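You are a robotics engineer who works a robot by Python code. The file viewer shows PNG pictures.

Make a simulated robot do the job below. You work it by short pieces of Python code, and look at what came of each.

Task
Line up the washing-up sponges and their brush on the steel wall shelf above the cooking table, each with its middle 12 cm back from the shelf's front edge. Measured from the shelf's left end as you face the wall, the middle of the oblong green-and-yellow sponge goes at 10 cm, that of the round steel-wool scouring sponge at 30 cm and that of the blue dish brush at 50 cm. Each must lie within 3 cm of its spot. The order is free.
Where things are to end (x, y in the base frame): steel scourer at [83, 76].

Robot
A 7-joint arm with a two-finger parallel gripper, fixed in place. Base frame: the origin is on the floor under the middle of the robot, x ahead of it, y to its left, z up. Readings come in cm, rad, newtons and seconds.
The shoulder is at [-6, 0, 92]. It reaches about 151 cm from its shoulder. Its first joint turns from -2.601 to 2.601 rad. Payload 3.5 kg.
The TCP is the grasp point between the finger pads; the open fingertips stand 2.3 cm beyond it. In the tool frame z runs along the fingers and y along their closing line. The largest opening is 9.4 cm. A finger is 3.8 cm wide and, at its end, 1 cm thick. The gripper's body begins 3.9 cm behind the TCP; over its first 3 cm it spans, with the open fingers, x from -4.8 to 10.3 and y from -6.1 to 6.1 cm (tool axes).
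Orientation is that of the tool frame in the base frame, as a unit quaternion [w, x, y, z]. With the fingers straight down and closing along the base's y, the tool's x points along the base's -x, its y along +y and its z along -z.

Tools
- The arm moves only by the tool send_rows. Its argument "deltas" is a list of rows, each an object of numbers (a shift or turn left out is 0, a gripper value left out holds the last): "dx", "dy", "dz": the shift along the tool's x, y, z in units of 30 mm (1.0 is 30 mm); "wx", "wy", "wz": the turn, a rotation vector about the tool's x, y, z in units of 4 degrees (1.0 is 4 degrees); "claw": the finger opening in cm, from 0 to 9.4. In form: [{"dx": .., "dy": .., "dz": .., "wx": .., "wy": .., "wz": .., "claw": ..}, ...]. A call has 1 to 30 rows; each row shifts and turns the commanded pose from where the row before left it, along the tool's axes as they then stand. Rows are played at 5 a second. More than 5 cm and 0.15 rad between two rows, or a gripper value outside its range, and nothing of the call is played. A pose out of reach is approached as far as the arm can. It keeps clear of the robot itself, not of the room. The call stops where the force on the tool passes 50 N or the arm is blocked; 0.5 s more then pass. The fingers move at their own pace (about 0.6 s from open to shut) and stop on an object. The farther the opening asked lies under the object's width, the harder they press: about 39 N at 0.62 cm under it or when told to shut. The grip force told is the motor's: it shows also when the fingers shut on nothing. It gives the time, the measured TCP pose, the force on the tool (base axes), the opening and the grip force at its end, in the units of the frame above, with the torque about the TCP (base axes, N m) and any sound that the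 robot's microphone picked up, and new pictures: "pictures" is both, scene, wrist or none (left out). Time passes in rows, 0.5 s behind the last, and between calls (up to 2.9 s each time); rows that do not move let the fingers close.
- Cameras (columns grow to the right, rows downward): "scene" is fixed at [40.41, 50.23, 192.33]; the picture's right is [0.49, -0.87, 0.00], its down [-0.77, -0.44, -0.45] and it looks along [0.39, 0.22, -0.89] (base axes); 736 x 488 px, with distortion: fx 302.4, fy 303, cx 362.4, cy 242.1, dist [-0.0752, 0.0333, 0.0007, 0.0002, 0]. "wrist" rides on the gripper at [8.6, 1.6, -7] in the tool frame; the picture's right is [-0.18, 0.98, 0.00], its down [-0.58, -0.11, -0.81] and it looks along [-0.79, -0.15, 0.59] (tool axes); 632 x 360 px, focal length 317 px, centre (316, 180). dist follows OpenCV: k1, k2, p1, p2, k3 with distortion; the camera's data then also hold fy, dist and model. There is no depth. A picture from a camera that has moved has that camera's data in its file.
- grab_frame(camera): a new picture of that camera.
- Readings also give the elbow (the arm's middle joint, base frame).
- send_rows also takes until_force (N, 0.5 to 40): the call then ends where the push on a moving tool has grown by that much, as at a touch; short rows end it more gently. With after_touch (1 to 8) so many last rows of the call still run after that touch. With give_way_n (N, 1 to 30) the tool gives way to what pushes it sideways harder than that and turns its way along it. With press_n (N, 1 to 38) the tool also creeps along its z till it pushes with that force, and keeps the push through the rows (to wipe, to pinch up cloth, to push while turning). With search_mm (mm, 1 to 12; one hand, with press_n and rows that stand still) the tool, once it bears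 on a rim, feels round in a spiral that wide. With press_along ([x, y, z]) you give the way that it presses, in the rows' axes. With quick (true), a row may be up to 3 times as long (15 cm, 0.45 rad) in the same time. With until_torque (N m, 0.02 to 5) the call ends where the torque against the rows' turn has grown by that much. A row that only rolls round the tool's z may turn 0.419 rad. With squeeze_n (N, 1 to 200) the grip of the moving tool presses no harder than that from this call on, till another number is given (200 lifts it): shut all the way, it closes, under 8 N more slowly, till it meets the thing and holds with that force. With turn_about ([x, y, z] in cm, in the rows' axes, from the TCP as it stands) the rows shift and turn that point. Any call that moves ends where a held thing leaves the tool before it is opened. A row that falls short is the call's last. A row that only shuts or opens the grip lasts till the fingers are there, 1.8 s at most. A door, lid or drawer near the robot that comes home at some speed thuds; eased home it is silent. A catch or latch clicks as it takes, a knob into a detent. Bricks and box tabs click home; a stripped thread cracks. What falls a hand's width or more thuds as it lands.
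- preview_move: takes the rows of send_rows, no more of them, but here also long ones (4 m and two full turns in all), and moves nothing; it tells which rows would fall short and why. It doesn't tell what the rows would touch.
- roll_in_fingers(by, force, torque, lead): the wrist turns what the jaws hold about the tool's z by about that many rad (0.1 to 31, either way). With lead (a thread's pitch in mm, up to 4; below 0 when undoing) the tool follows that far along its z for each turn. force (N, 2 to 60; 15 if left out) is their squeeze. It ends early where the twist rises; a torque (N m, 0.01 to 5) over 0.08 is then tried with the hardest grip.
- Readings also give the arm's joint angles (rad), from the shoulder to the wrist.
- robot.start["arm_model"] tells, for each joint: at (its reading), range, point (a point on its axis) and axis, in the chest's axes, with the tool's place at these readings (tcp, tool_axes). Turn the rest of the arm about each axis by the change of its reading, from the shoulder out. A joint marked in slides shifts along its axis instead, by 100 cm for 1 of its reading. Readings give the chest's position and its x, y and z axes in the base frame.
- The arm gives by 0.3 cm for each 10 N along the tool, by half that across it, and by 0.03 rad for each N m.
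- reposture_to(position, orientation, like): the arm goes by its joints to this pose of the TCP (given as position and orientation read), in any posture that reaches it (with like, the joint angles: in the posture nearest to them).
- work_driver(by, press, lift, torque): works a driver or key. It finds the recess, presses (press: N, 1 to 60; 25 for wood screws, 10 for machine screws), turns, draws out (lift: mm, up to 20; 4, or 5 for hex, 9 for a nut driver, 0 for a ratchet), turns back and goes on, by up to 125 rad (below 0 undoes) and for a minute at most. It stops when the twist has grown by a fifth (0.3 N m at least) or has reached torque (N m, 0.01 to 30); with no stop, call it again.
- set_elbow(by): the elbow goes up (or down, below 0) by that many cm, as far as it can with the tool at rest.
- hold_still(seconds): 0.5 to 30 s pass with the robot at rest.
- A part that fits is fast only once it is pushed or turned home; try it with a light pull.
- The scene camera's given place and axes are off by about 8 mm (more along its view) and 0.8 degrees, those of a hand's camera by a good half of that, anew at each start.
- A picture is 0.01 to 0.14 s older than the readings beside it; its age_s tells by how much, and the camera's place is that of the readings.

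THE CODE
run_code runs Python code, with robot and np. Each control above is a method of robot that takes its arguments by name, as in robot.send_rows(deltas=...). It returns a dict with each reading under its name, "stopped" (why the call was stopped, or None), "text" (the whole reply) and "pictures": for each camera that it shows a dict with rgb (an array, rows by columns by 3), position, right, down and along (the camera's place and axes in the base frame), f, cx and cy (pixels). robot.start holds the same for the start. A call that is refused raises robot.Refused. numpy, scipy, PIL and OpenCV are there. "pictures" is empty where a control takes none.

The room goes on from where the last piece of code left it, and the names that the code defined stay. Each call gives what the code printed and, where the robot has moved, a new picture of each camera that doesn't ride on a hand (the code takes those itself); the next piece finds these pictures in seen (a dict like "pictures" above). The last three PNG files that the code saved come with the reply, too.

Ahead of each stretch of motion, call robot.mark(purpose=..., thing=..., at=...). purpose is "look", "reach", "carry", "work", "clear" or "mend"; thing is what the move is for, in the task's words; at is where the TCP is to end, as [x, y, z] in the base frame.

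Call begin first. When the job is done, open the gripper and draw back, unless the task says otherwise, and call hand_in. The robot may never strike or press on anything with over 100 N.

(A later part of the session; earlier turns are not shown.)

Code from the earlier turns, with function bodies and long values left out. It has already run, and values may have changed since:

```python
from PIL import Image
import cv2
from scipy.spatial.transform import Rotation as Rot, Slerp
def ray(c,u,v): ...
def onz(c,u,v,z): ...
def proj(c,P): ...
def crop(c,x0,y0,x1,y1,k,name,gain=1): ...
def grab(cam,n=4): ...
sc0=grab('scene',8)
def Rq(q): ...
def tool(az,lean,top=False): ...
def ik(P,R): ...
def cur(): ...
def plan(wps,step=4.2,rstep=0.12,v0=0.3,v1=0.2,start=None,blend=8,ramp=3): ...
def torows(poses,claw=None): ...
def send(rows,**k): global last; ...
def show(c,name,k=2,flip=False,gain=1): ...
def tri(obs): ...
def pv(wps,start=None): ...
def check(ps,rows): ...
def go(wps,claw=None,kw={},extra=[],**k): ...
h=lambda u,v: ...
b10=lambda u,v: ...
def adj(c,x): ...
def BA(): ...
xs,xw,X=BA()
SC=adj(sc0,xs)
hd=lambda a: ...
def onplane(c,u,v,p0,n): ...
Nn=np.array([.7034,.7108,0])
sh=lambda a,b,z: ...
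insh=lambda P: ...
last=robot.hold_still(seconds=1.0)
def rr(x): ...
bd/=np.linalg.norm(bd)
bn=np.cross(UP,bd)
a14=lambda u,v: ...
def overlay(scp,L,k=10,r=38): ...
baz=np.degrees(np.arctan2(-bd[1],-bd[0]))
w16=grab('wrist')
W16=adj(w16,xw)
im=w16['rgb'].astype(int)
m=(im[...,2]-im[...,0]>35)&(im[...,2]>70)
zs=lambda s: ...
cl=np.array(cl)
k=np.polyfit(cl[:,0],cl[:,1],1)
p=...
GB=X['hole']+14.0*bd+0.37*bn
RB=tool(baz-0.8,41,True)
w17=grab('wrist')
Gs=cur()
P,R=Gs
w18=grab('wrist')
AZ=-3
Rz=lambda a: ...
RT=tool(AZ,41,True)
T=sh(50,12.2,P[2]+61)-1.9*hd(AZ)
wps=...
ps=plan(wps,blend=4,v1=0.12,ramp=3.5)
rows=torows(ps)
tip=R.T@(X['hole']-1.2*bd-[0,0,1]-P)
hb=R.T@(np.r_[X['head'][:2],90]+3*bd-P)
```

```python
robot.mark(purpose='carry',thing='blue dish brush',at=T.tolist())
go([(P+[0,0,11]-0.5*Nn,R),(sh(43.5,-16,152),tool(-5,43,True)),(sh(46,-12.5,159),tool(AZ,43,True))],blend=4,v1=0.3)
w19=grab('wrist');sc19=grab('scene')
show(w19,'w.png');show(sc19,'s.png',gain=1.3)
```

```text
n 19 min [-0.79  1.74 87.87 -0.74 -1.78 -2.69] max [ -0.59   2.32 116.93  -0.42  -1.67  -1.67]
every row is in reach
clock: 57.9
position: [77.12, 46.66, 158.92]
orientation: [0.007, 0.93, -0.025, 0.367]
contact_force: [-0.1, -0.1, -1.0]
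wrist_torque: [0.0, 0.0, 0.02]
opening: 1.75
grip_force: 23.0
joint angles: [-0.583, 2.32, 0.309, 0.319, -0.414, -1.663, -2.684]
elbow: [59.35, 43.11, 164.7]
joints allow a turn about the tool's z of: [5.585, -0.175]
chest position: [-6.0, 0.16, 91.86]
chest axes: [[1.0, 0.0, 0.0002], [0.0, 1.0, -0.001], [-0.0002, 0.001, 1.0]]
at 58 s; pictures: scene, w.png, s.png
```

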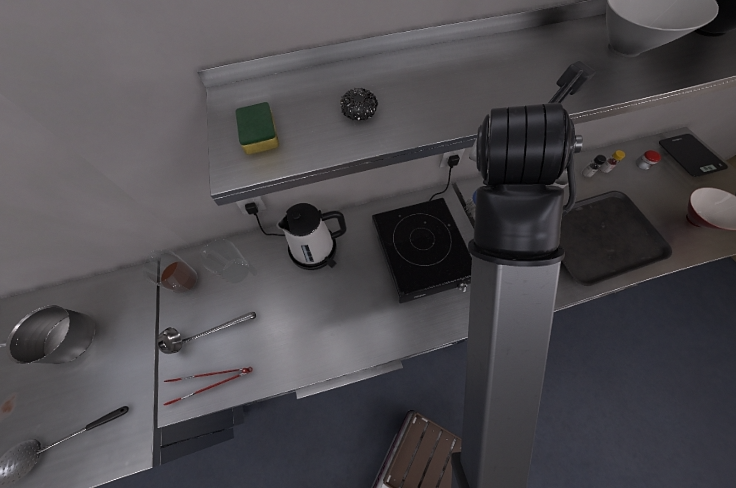

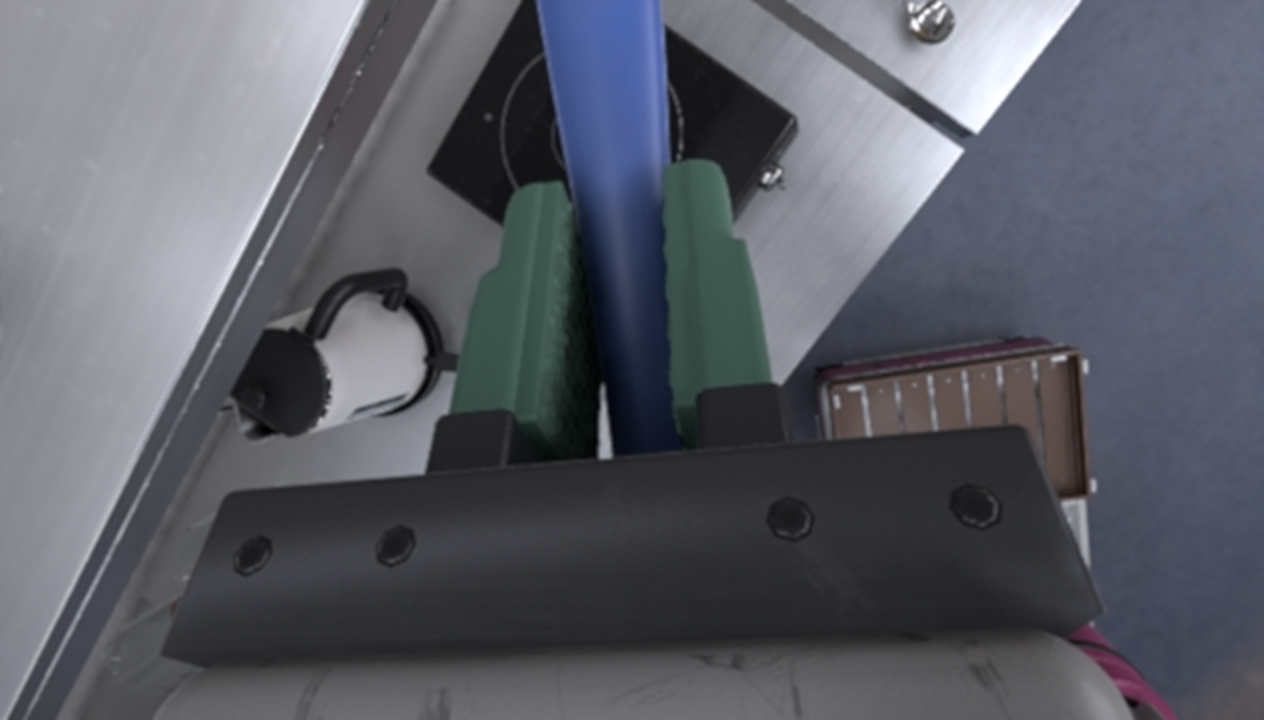

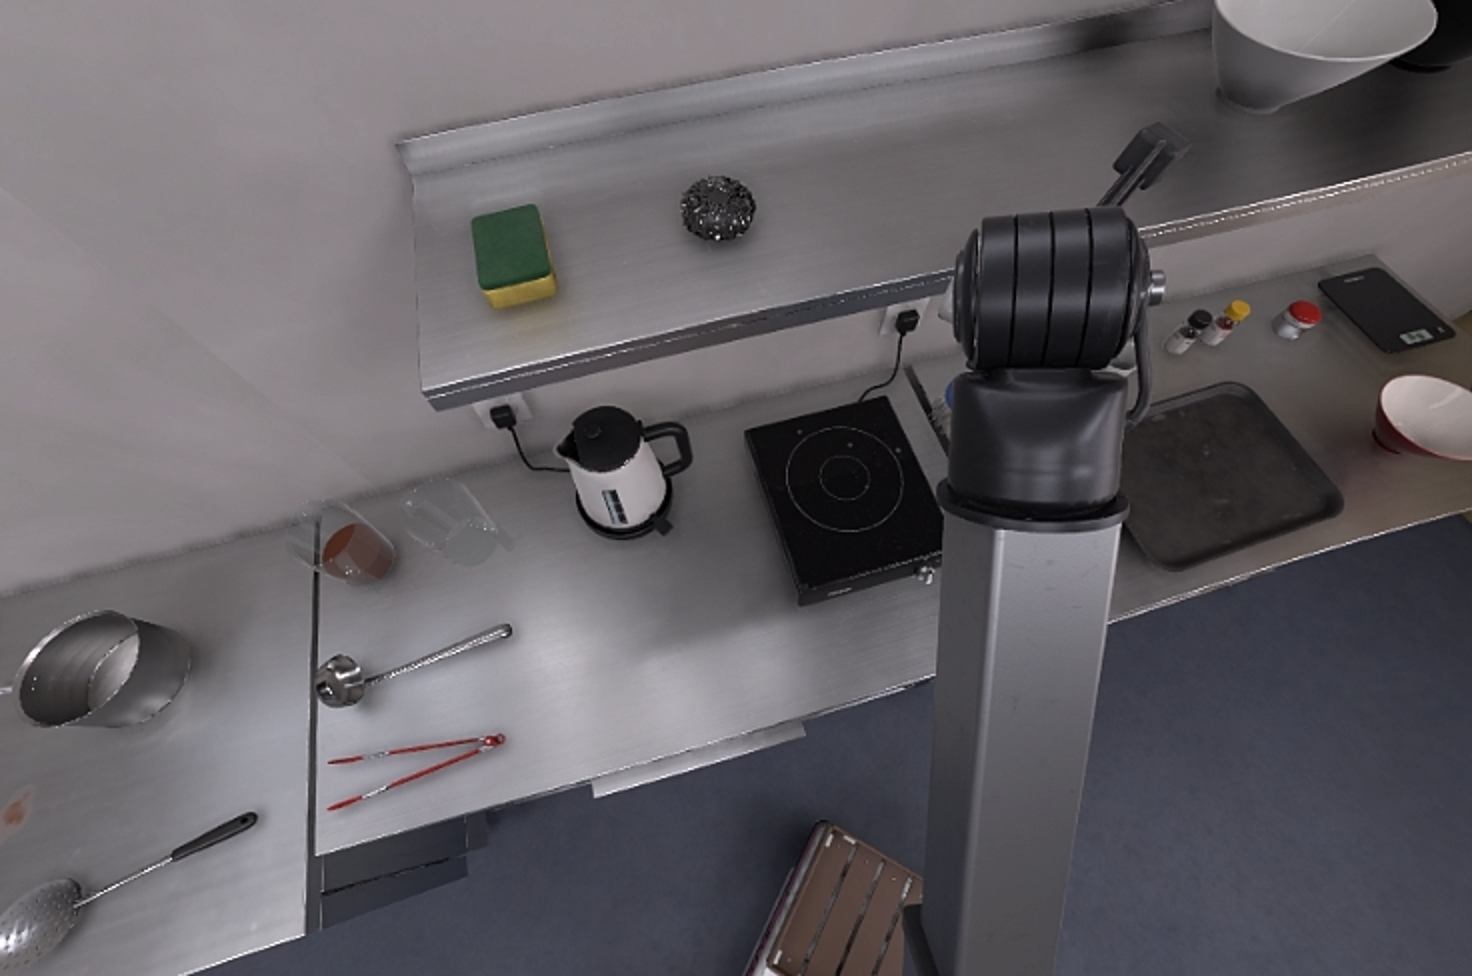

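```python
def edges(c,v):
    im=c['rgb'][v-2:v+3].astype(float).mean(0);b=(im[:,2]-im[:,0])
    x=np.arange(255,350,0.1);f=np.interp(x,np.arange(632),b)
    i=np.nonzero(f>0.45*f.max())[0];l,r=x[i[0]],x[i[-1]]
    def half(e,sg):
        ins=np.interp(e+3*sg,np.arange(632),b);out=np.interp(e-4*sg,np.arange(632),b);xs_=np.linspace(e-4*sg,e+3*sg,71);g=np.interp(xs_,np.arange(632),b);return xs_[np.argmax(g>(ins+out)/2)]
    return half(l,1),half(r,-1)
for v in (3,15,30,45,60,75,215,222):
    print(v,[ (np.round(edges(c,v),1),round(np.diff(edges(c,v))[0],1)) for c in (w17,w18,w19)])
P2,R2=cur();Pg,Rg=Gs
im=cv2.resize(np.clip(sc19['rgb'][165:245,445:525]*2.0,0,255).astype(np.uint8),None,fx=12,fy=12,interpolation=cv2.INTER_CUBIC)
hc=X['hole']+21.5*bd+0.3*bn;pv_=X['hole']+11.8*bd;pv_[2]=92.3
for pit,col in [(0,(255,0,0)),(8,(0,255,0))]:
    for z,r in [(93,2.15),(90,2.9)]:
        ring=np.array([np.r_[hc[:2],z]+r*hd(a) for a in range(0,360,10)])
        ring=Rot.from_rotvec(bn*np.radians(pit)).apply(ring-pv_)+pv_
        q=proj(SC,(ring-Pg)@Rg@R2.T+P2);cv2.polylines(im,[((q-[445,165]+.5)*12).astype(np.int32)],True,col,1)
Image.fromarray(im).save('a.png')
Image.fromarray(np.hstack([c['rgb'][0:235,250:360] for c in (w18,w19)])).resize((880,940),Image.BICUBIC).save('b.png')
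W19=adj(w19,xw);print([insh(onz(W19,*h(*q),151)) for q in [(364,2),(190,340),(2,712)]])
```

```text
3 [(array([272.5, 331.8]), np.float64(59.3)), (array([270.5, 329.8]), np.float64(59.3)), (array([268.5, 330.1]), np.float64(61.6))]
15 [(array([274.2, 332.5]), np.float64(58.3)), (array([272.7, 330.7]), np.float64(58.0)), (array([270.4, 331.4]), np.float64(61.0))]
30 [(array([276.9, 333.3]), np.float64(56.4)), (array([275. , 331.6]), np.float64(56.6)), (array([273.2, 332.5]), np.float64(59.3))]
45 [(array([279.4, 334. ]), np.float64(54.6)), (array([277.9, 332.3]), np.float64(54.4)), (array([275.8, 333. ]), np.float64(57.2))]
60 [(array([282.2, 334.4]), np.float64(52.2)), (array([280.8, 333.1]), np.float64(52.3)), (array([278.5, 333.7]), np.float64(55.2))]
75 [(array([285.1, 335.1]), np.float64(50.0)), (array([283.8, 333.7]), np.float64(49.9)), (array([281.5, 334.4]), np.float64(52.9))]
215 [(array([305.3, 343.5]), np.float64(38.2)), (array([258.3, 350.8]), np.float64(92.5)), (array([299.3, 338.1]), np.float64(38.8))]
222 [(array([306.1, 344.2]), np.float64(38.1)), (array([257.8, 337.9]), np.float64(80.1)), (array([298.9, 339.8]), np.float64(40.9))]
[array([ 48.17,  -0.58, 151.  ]), array([ 35.87,  -0.28, 151.  ]), array([ 17.09,   0.06, 151.  ])]
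at 58 s; pictures: a.png, b.png
```

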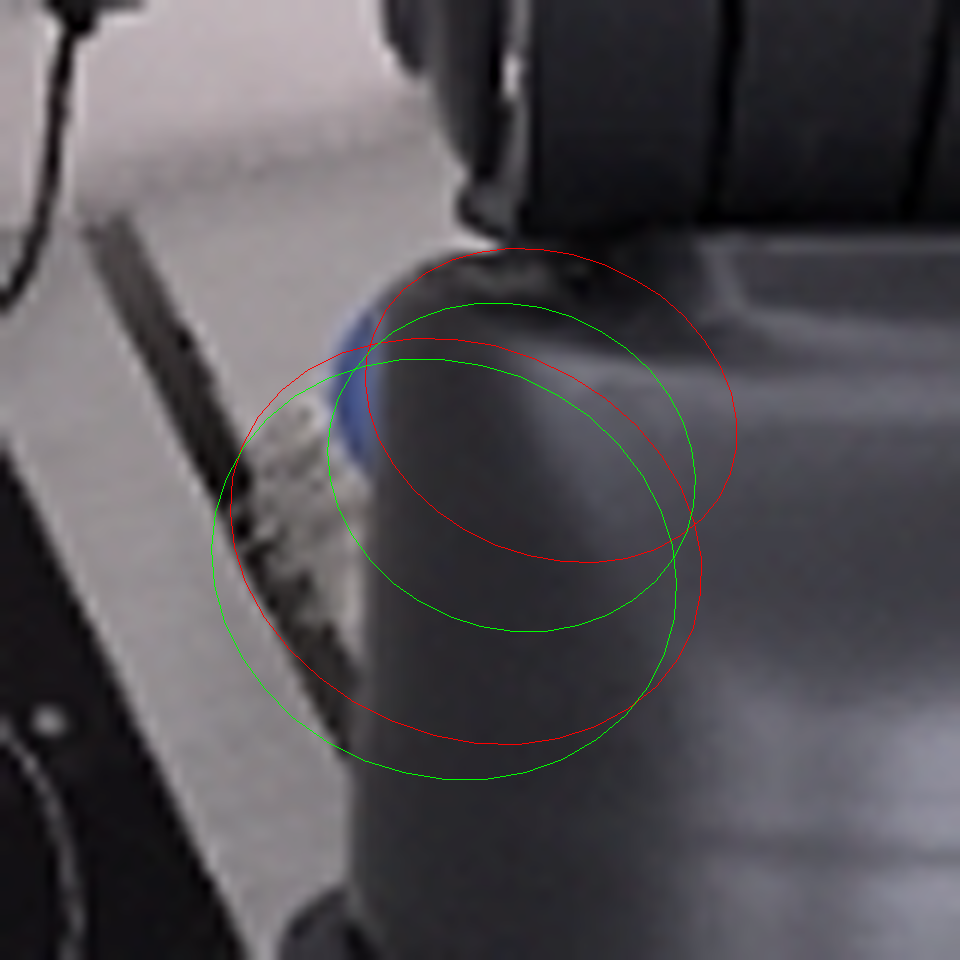

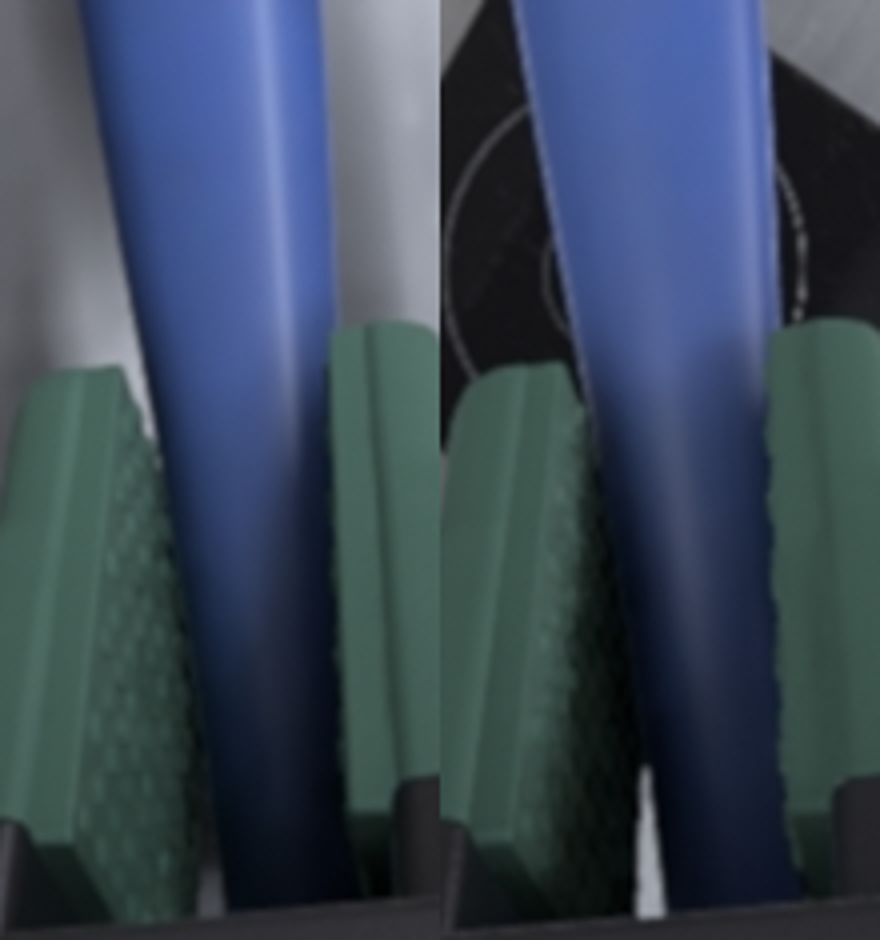

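```python
T=sh(50,12.0,Gs[0][2]+61)-1.9*hd(AZ)
robot.mark(purpose='carry',thing='blue dish brush',at=T.tolist())
go([(sh(48,6.5,157.8),tool(AZ,41.5,True)),(T+[0,0,1.0],RT)],step=3.6,blend=3,ramp=3,v1=0.12)
P,R=cur();print(insh(P))
assert last['stopped'] is None
go([(np.r_[P[:2],T[2]-0.45],R)],step=0.25,v0=1,v1=1,kw=dict(until_force=2.5))
print(insh(cur()[0]))
w20=grab('wrist');sc20=grab('scene')
show(w20,'w.png');crop(sc20,400,0,580,170,6,'a.png',1.6)
```

```text
n 10 min [ -0.6    2.18 116.72  -0.42  -1.66  -2.69] max [ -0.58   2.32 133.61  -0.41  -1.58  -2.62]
every row is in reach
clock: 60.4
position: [95.12, 61.68, 155.65]
orientation: [0.008, 0.936, -0.024, 0.35]
contact_force: [-0.2, 0.1, -0.2]
wrist_torque: [-0.03, -0.03, 0.01]
opening: 1.75
grip_force: 23.0
joint angles: [-0.604, 2.183, 0.393, 0.401, -0.407, -1.578, -2.62]
elbow: [77.04, 57.43, 163.38]
joints allow a turn about the tool's z of: [5.585, -0.349]
chest position: [-5.99, 0.18, 91.86]
chest axes: [[1.0, 0.0, 0.0001], [0.0, 1.0, -0.0012], [-0.0001, 0.0012, 1.0]]
[ 48.49  10.65 155.65]
n 6 min [ -0.61   2.17 132.67  -0.41  -1.58  -2.62] max [ -0.61   2.18 133.41  -0.41  -1.57  -2.61]
every row is in reach
clock: 62.2
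position: [95.24, 61.64, 154.86]
orientation: [0.009, 0.936, -0.024, 0.35]
contact_force: [0.5, -0.8, 0.2]
wrist_torque: [-0.02, 0.03, 0.02]
opening: 1.75
grip_force: 23.3
joint angles: [-0.604, 2.178, 0.391, 0.4, -0.407, -1.573, -2.618]
elbow: [77.28, 57.39, 162.16]
joints allow a turn about the tool's z of: [5.585, -0.349]
chest position: [-5.99, 0.18, 91.86]
chest axes: [[1.0, 0.0, 0.0001], [0.0, 1.0, -0.0012], [-0.0001, 0.0012, 1.0]]
stopped in row 6: the force on the tool changed by as much as was asked; the commanded pose now lies on the row's line, as far along as the tool got
[ 48.6   10.7  154.86]
at 62 s; pictures: scene, w.png, a.png
```

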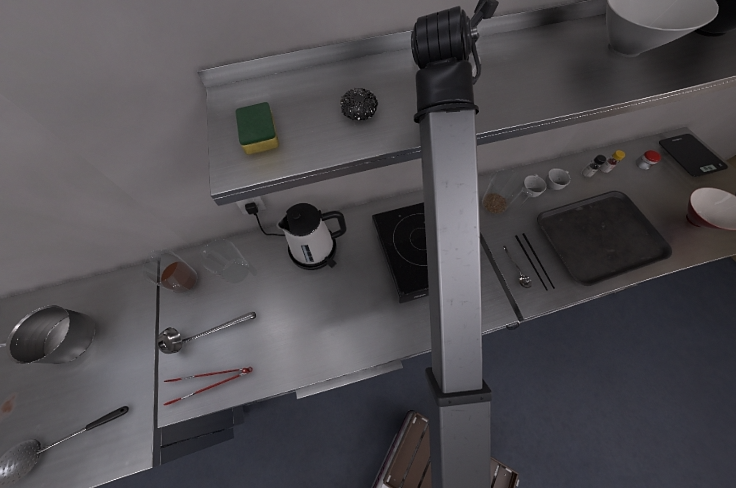

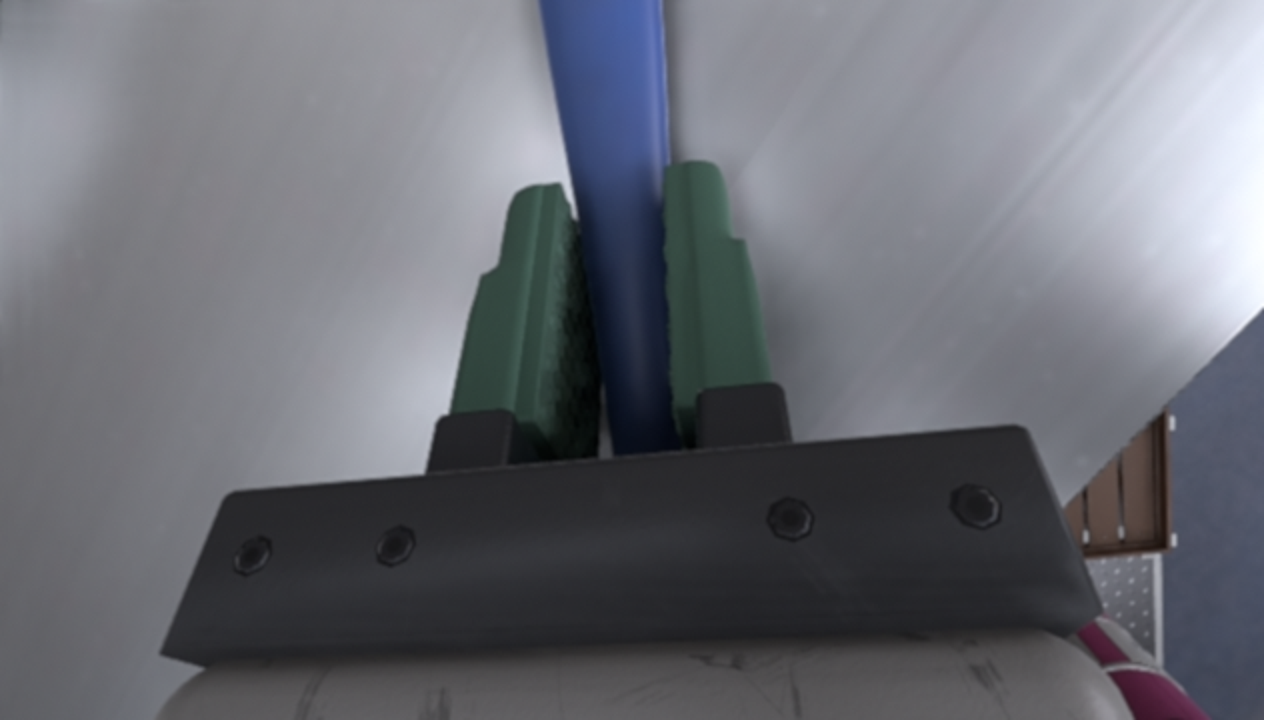

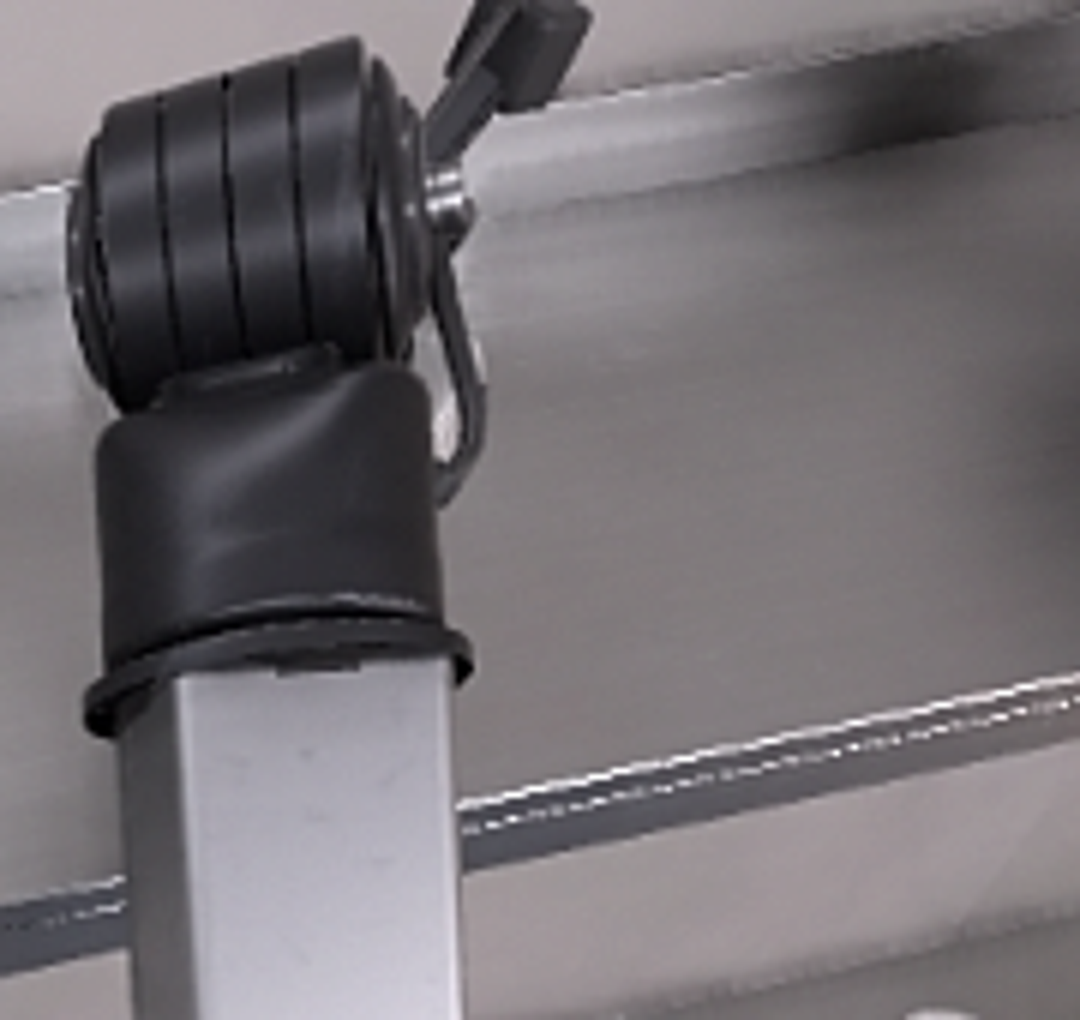

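```python
P,R=cur()
wps=[(P-7.5*R[:,2],R),(sh(48,-15,160),tool(-5,42,True))]
ps=plan(wps,blend=2,step=3.6);rows=torows(ps);assert check(ps,rows)
robot.mark(purpose='clear',thing='blue dish brush',at=wps[-1][0].tolist())
send([{'claw':7.5}])
ps=plan(wps,blend=2,step=3.6);rows=torows(ps);rows[3]['claw']=9.4
send(rows)
sc21=grab('scene',8)
show(sc21,'s.png',gain=1.3);crop(sc21,190,30,530,215,4,'a.png',1.6)
df=np.abs(sc21['rgb'].astype(int)-sc0['rgb']).astype(np.uint8);show({'rgb':df},'d.png',gain=4)
```

```text
n 12 min [ -0.63   2.18 116.6   -0.43  -1.7   -2.69] max [ -0.56   2.34 133.15  -0.41  -1.57  -2.62]
every row is in reach
clock: 63.1
position: [95.2, 61.69, 154.83]
orientation: [0.009, 0.936, -0.027, 0.35]
contact_force: [0.6, -0.2, -0.8]
mean force: [0.2, 0.28, 0.05]
wrist_torque: [-0.01, 0.0, -0.04]
opening: 7.48
grip_force: 0.0
joint angles: [-0.604, 2.178, 0.391, 0.4, -0.414, -1.576, -2.611]
elbow: [77.27, 57.36, 162.24]
joints allow a turn about the tool's z of: [5.585, -0.349]
chest position: [-5.99, 0.18, 91.86]
chest axes: [[1.0, 0.0, 0.0001], [0.0, 1.0, -0.0012], [-0.0001, 0.0012, 1.0]]
clock: 65.9
position: [76.77, 43.8, 160.03]
orientation: [0.018, 0.934, -0.036, 0.356]
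contact_force: [0.1, -0.4, 0.5]
wrist_torque: [-0.04, -0.01, -0.02]
opening: 9.41
grip_force: 0.1
joint angles: [-0.559, 2.335, 0.311, 0.318, -0.415, -1.703, -2.697]
elbow: [59.42, 40.87, 166.01]
joints allow a turn about the tool's z of: [5.585, -0.175]
chest position: [-6.0, 0.15, 91.86]
chest axes: [[1.0, 0.0, 0.0002], [0.0, 1.0, -0.0009], [-0.0002, 0.0009, 1.0]]
at 66 s; pictures: scene, s.png, a.png, d.png
```

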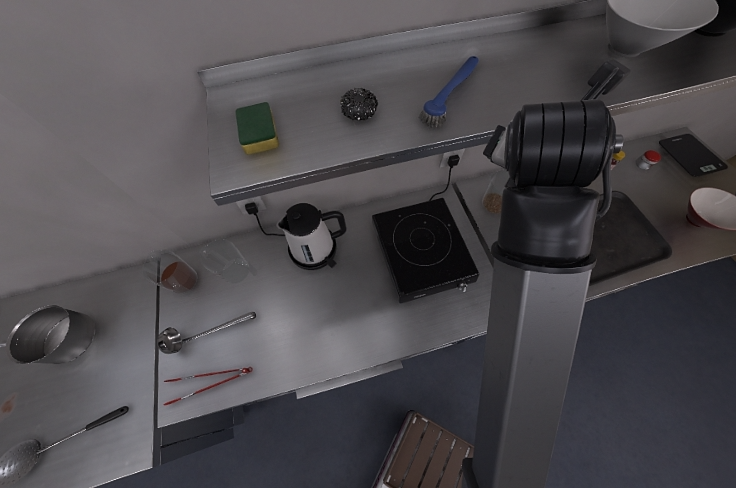

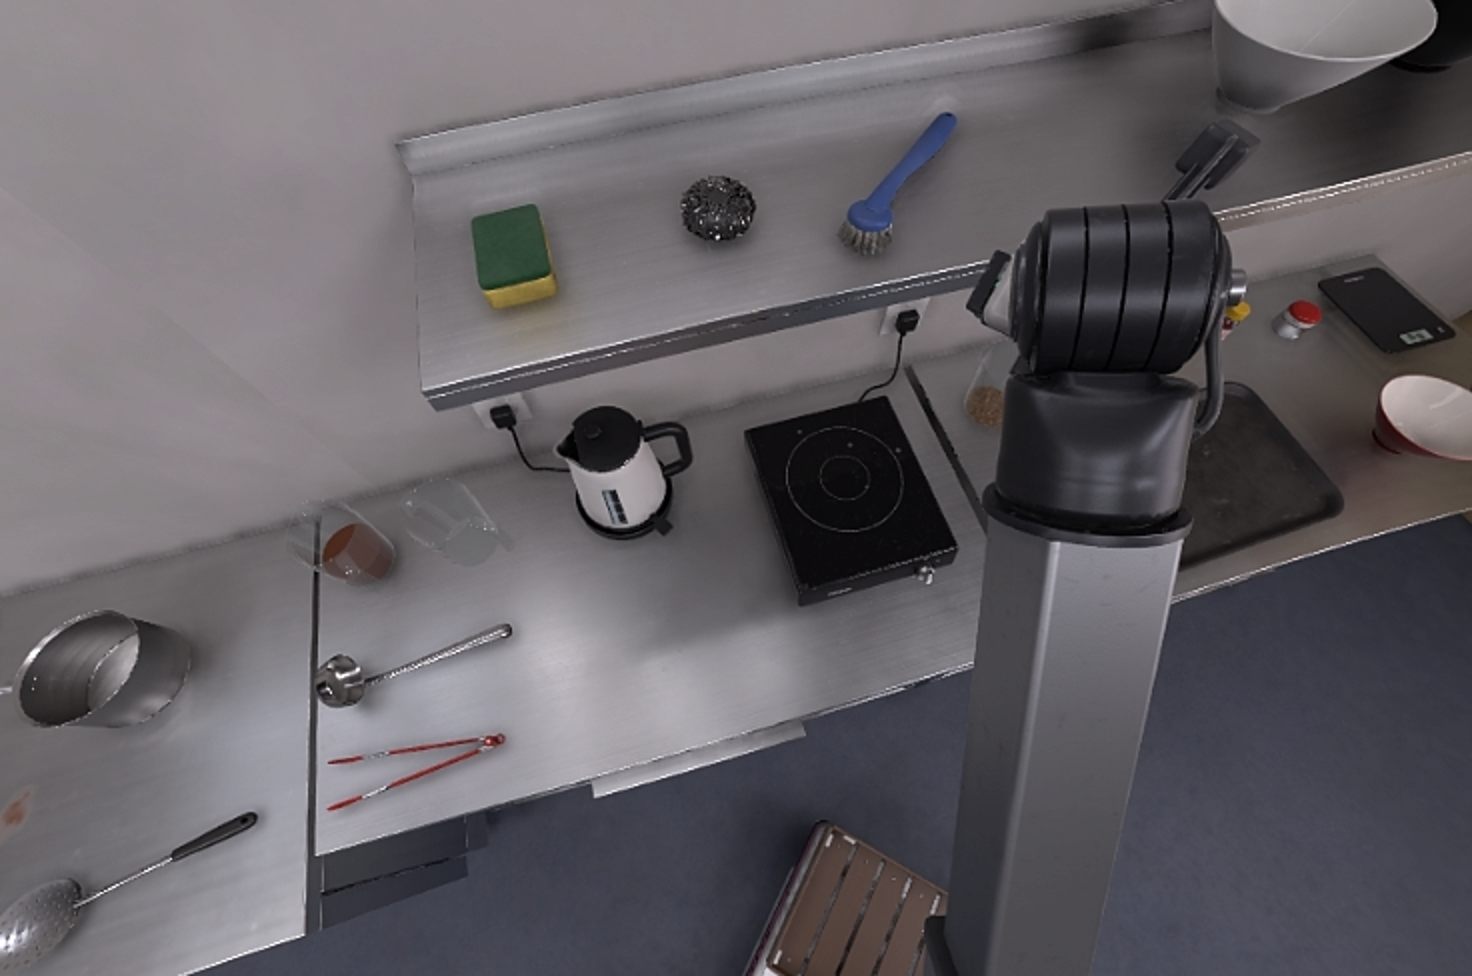

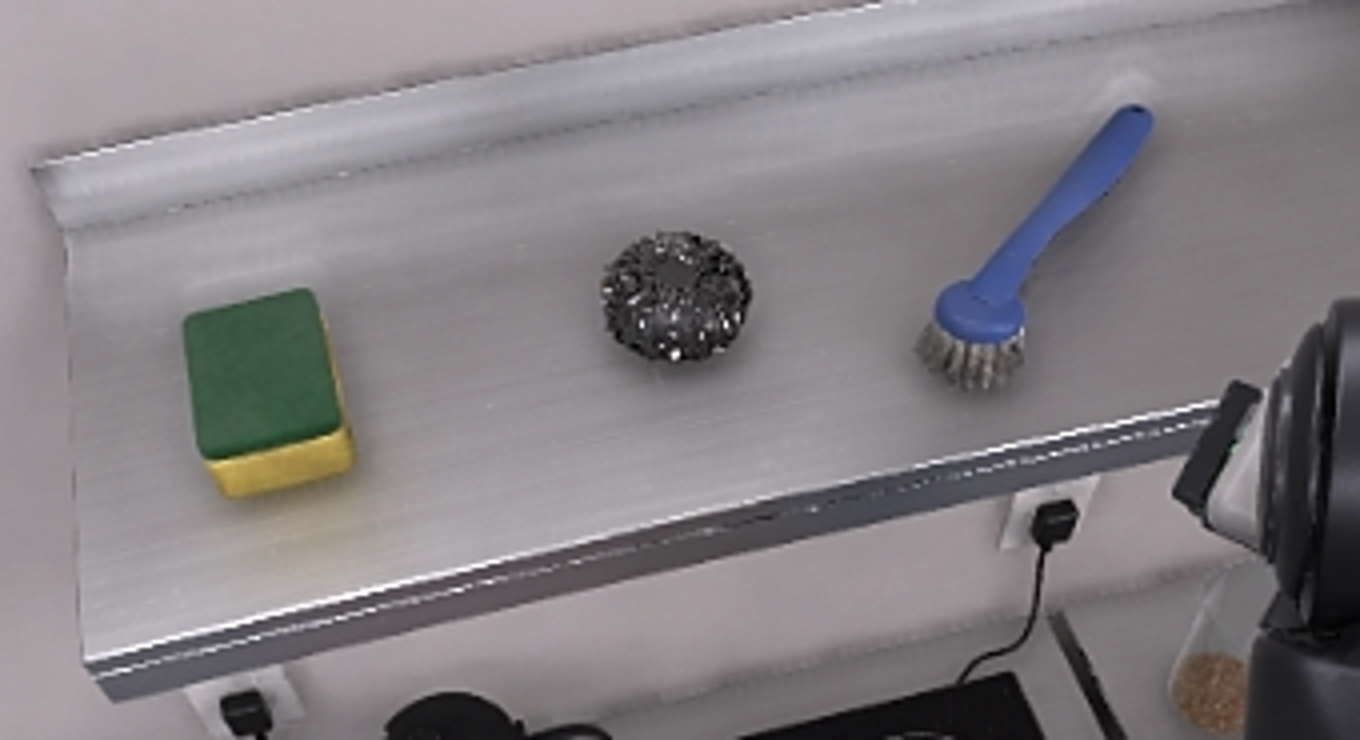

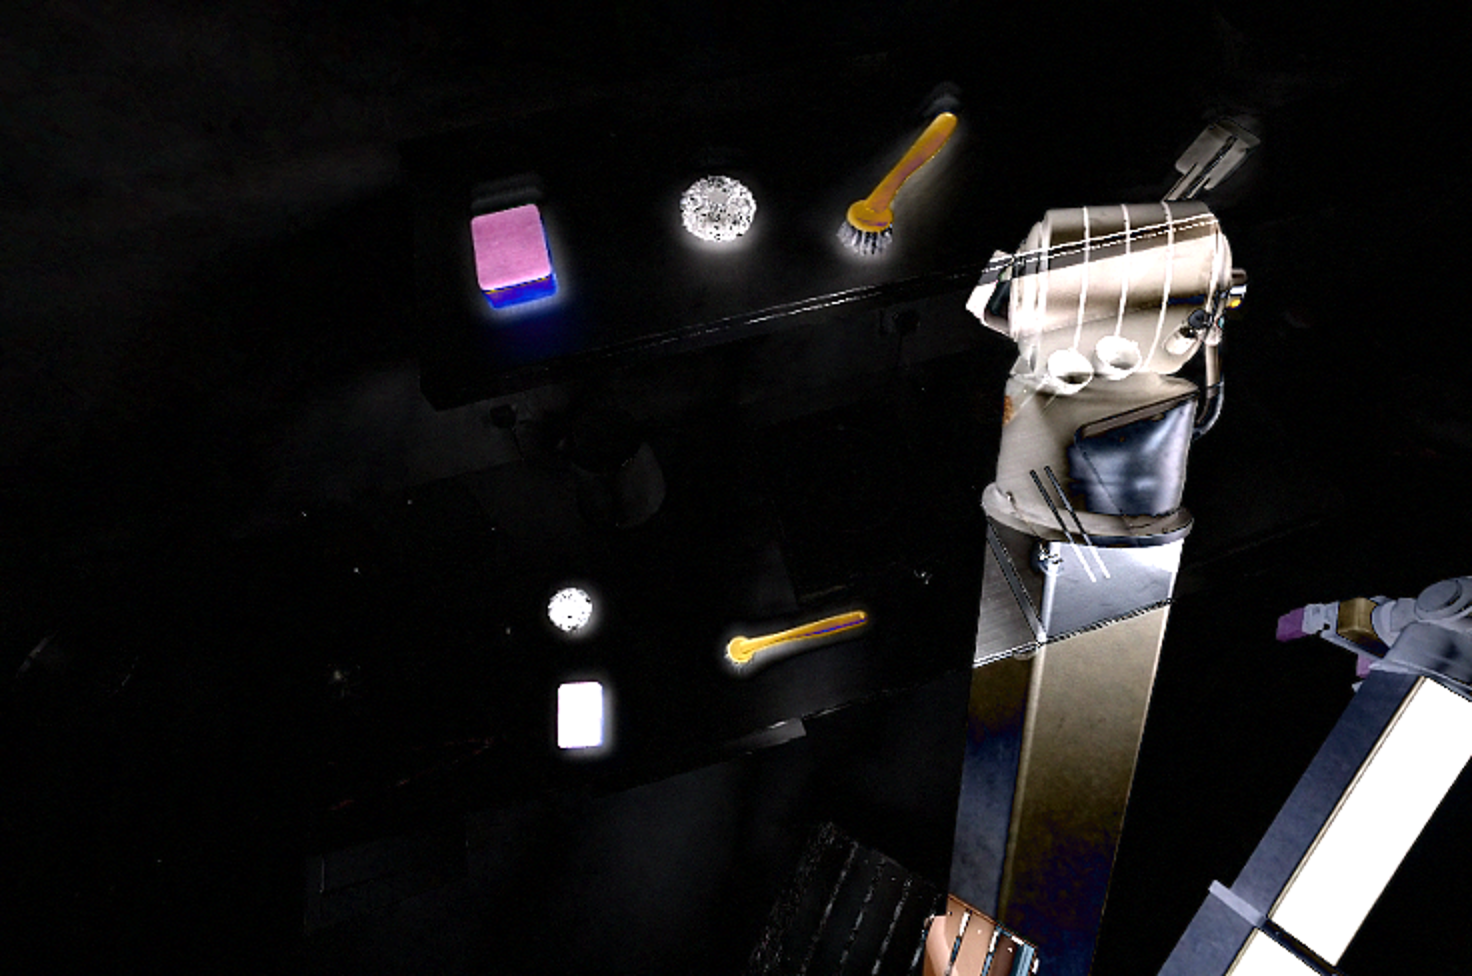

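```python
last=robot.hold_still(seconds=1.5)
sc22=grab('scene',8)
print('change',np.abs(sc22['rgb'].astype(int)-sc21['rgb'])[50:160,225:482].mean())
c4=lambda u,v:(190+u/4-.5,30+v/4-.5)
A=insh(onz(SC,210.6,195.2,151));print('corner',A)
print('sponge',np.mean([insh(onz(SC,*c4(*q),154)) for q in [(180,316),(314,286),(345,428),(200,464)]],0)-A)
p=onz(SC,*c4(677,297),152.8);print('scourer',insh(p)-A,p)
t=insh(onz(SC,*c4(1142,105),152));hc_=insh(onz(SC,*c4(980,311),153.8));u=(hc_-t);u[2]=0;u/=np.linalg.norm(u);e2=hc_+2.6*u
print('brush',(t+e2)/2-A,np.linalg.norm(t-e2),'head',hc_-A)
crop(sc22,190,30,530,215,4,'a.png',1.6)
```

```text
change 0.3082891168494281
corner [ -0.06  -0.24 151.  ]
sponge [ 9.83 11.78  3.  ]
scourer [29.75 12.21  1.8 ] [ 82.69  75.84 152.8 ]
brush [50.07 12.88  1.9 ] 25.166381976991165 head [42.79  6.1   2.8 ]
at 67 s; pictures: scene, a.png
```

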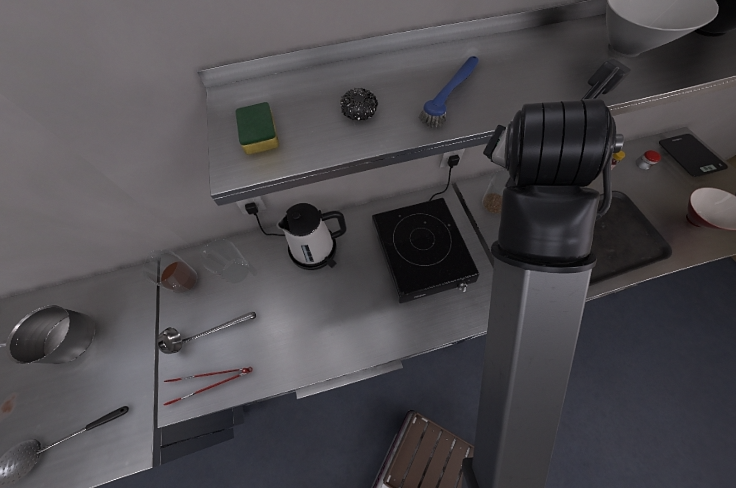

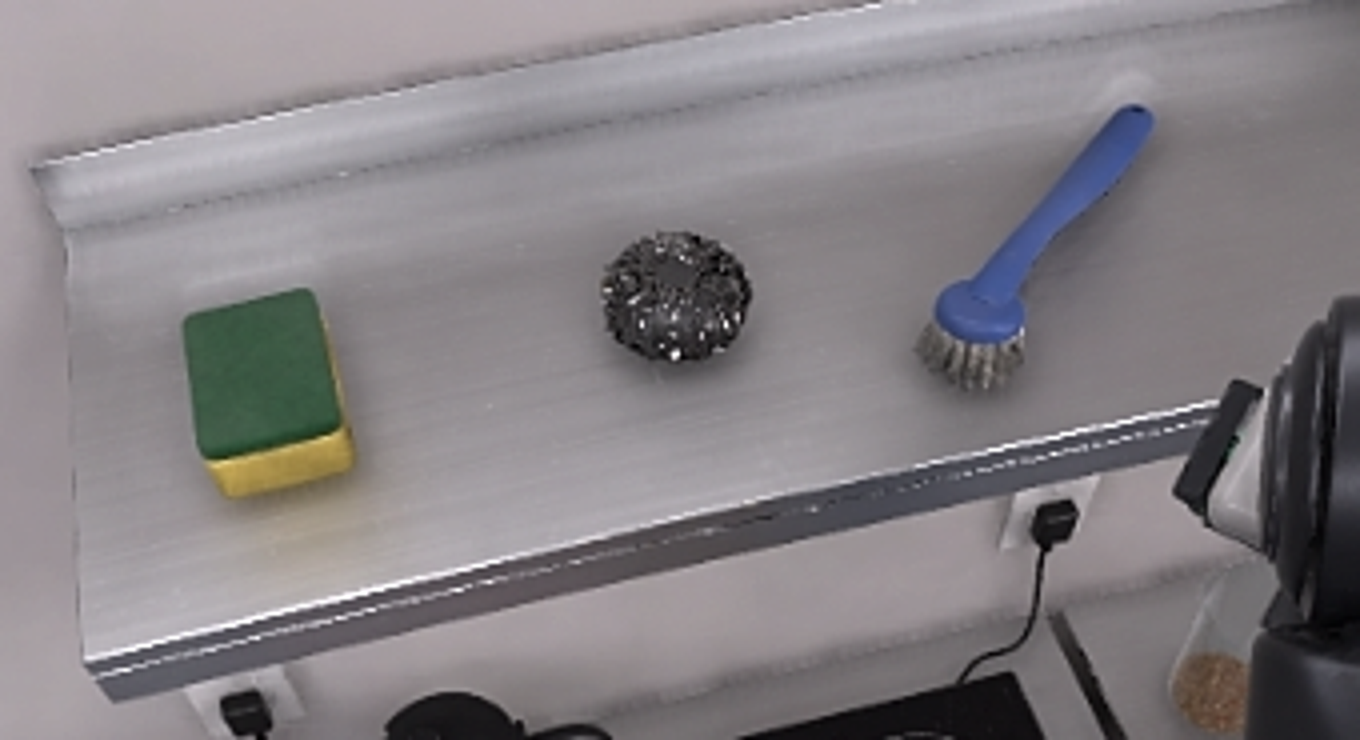

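Request:
hand_in()

```text
Handed in.
```

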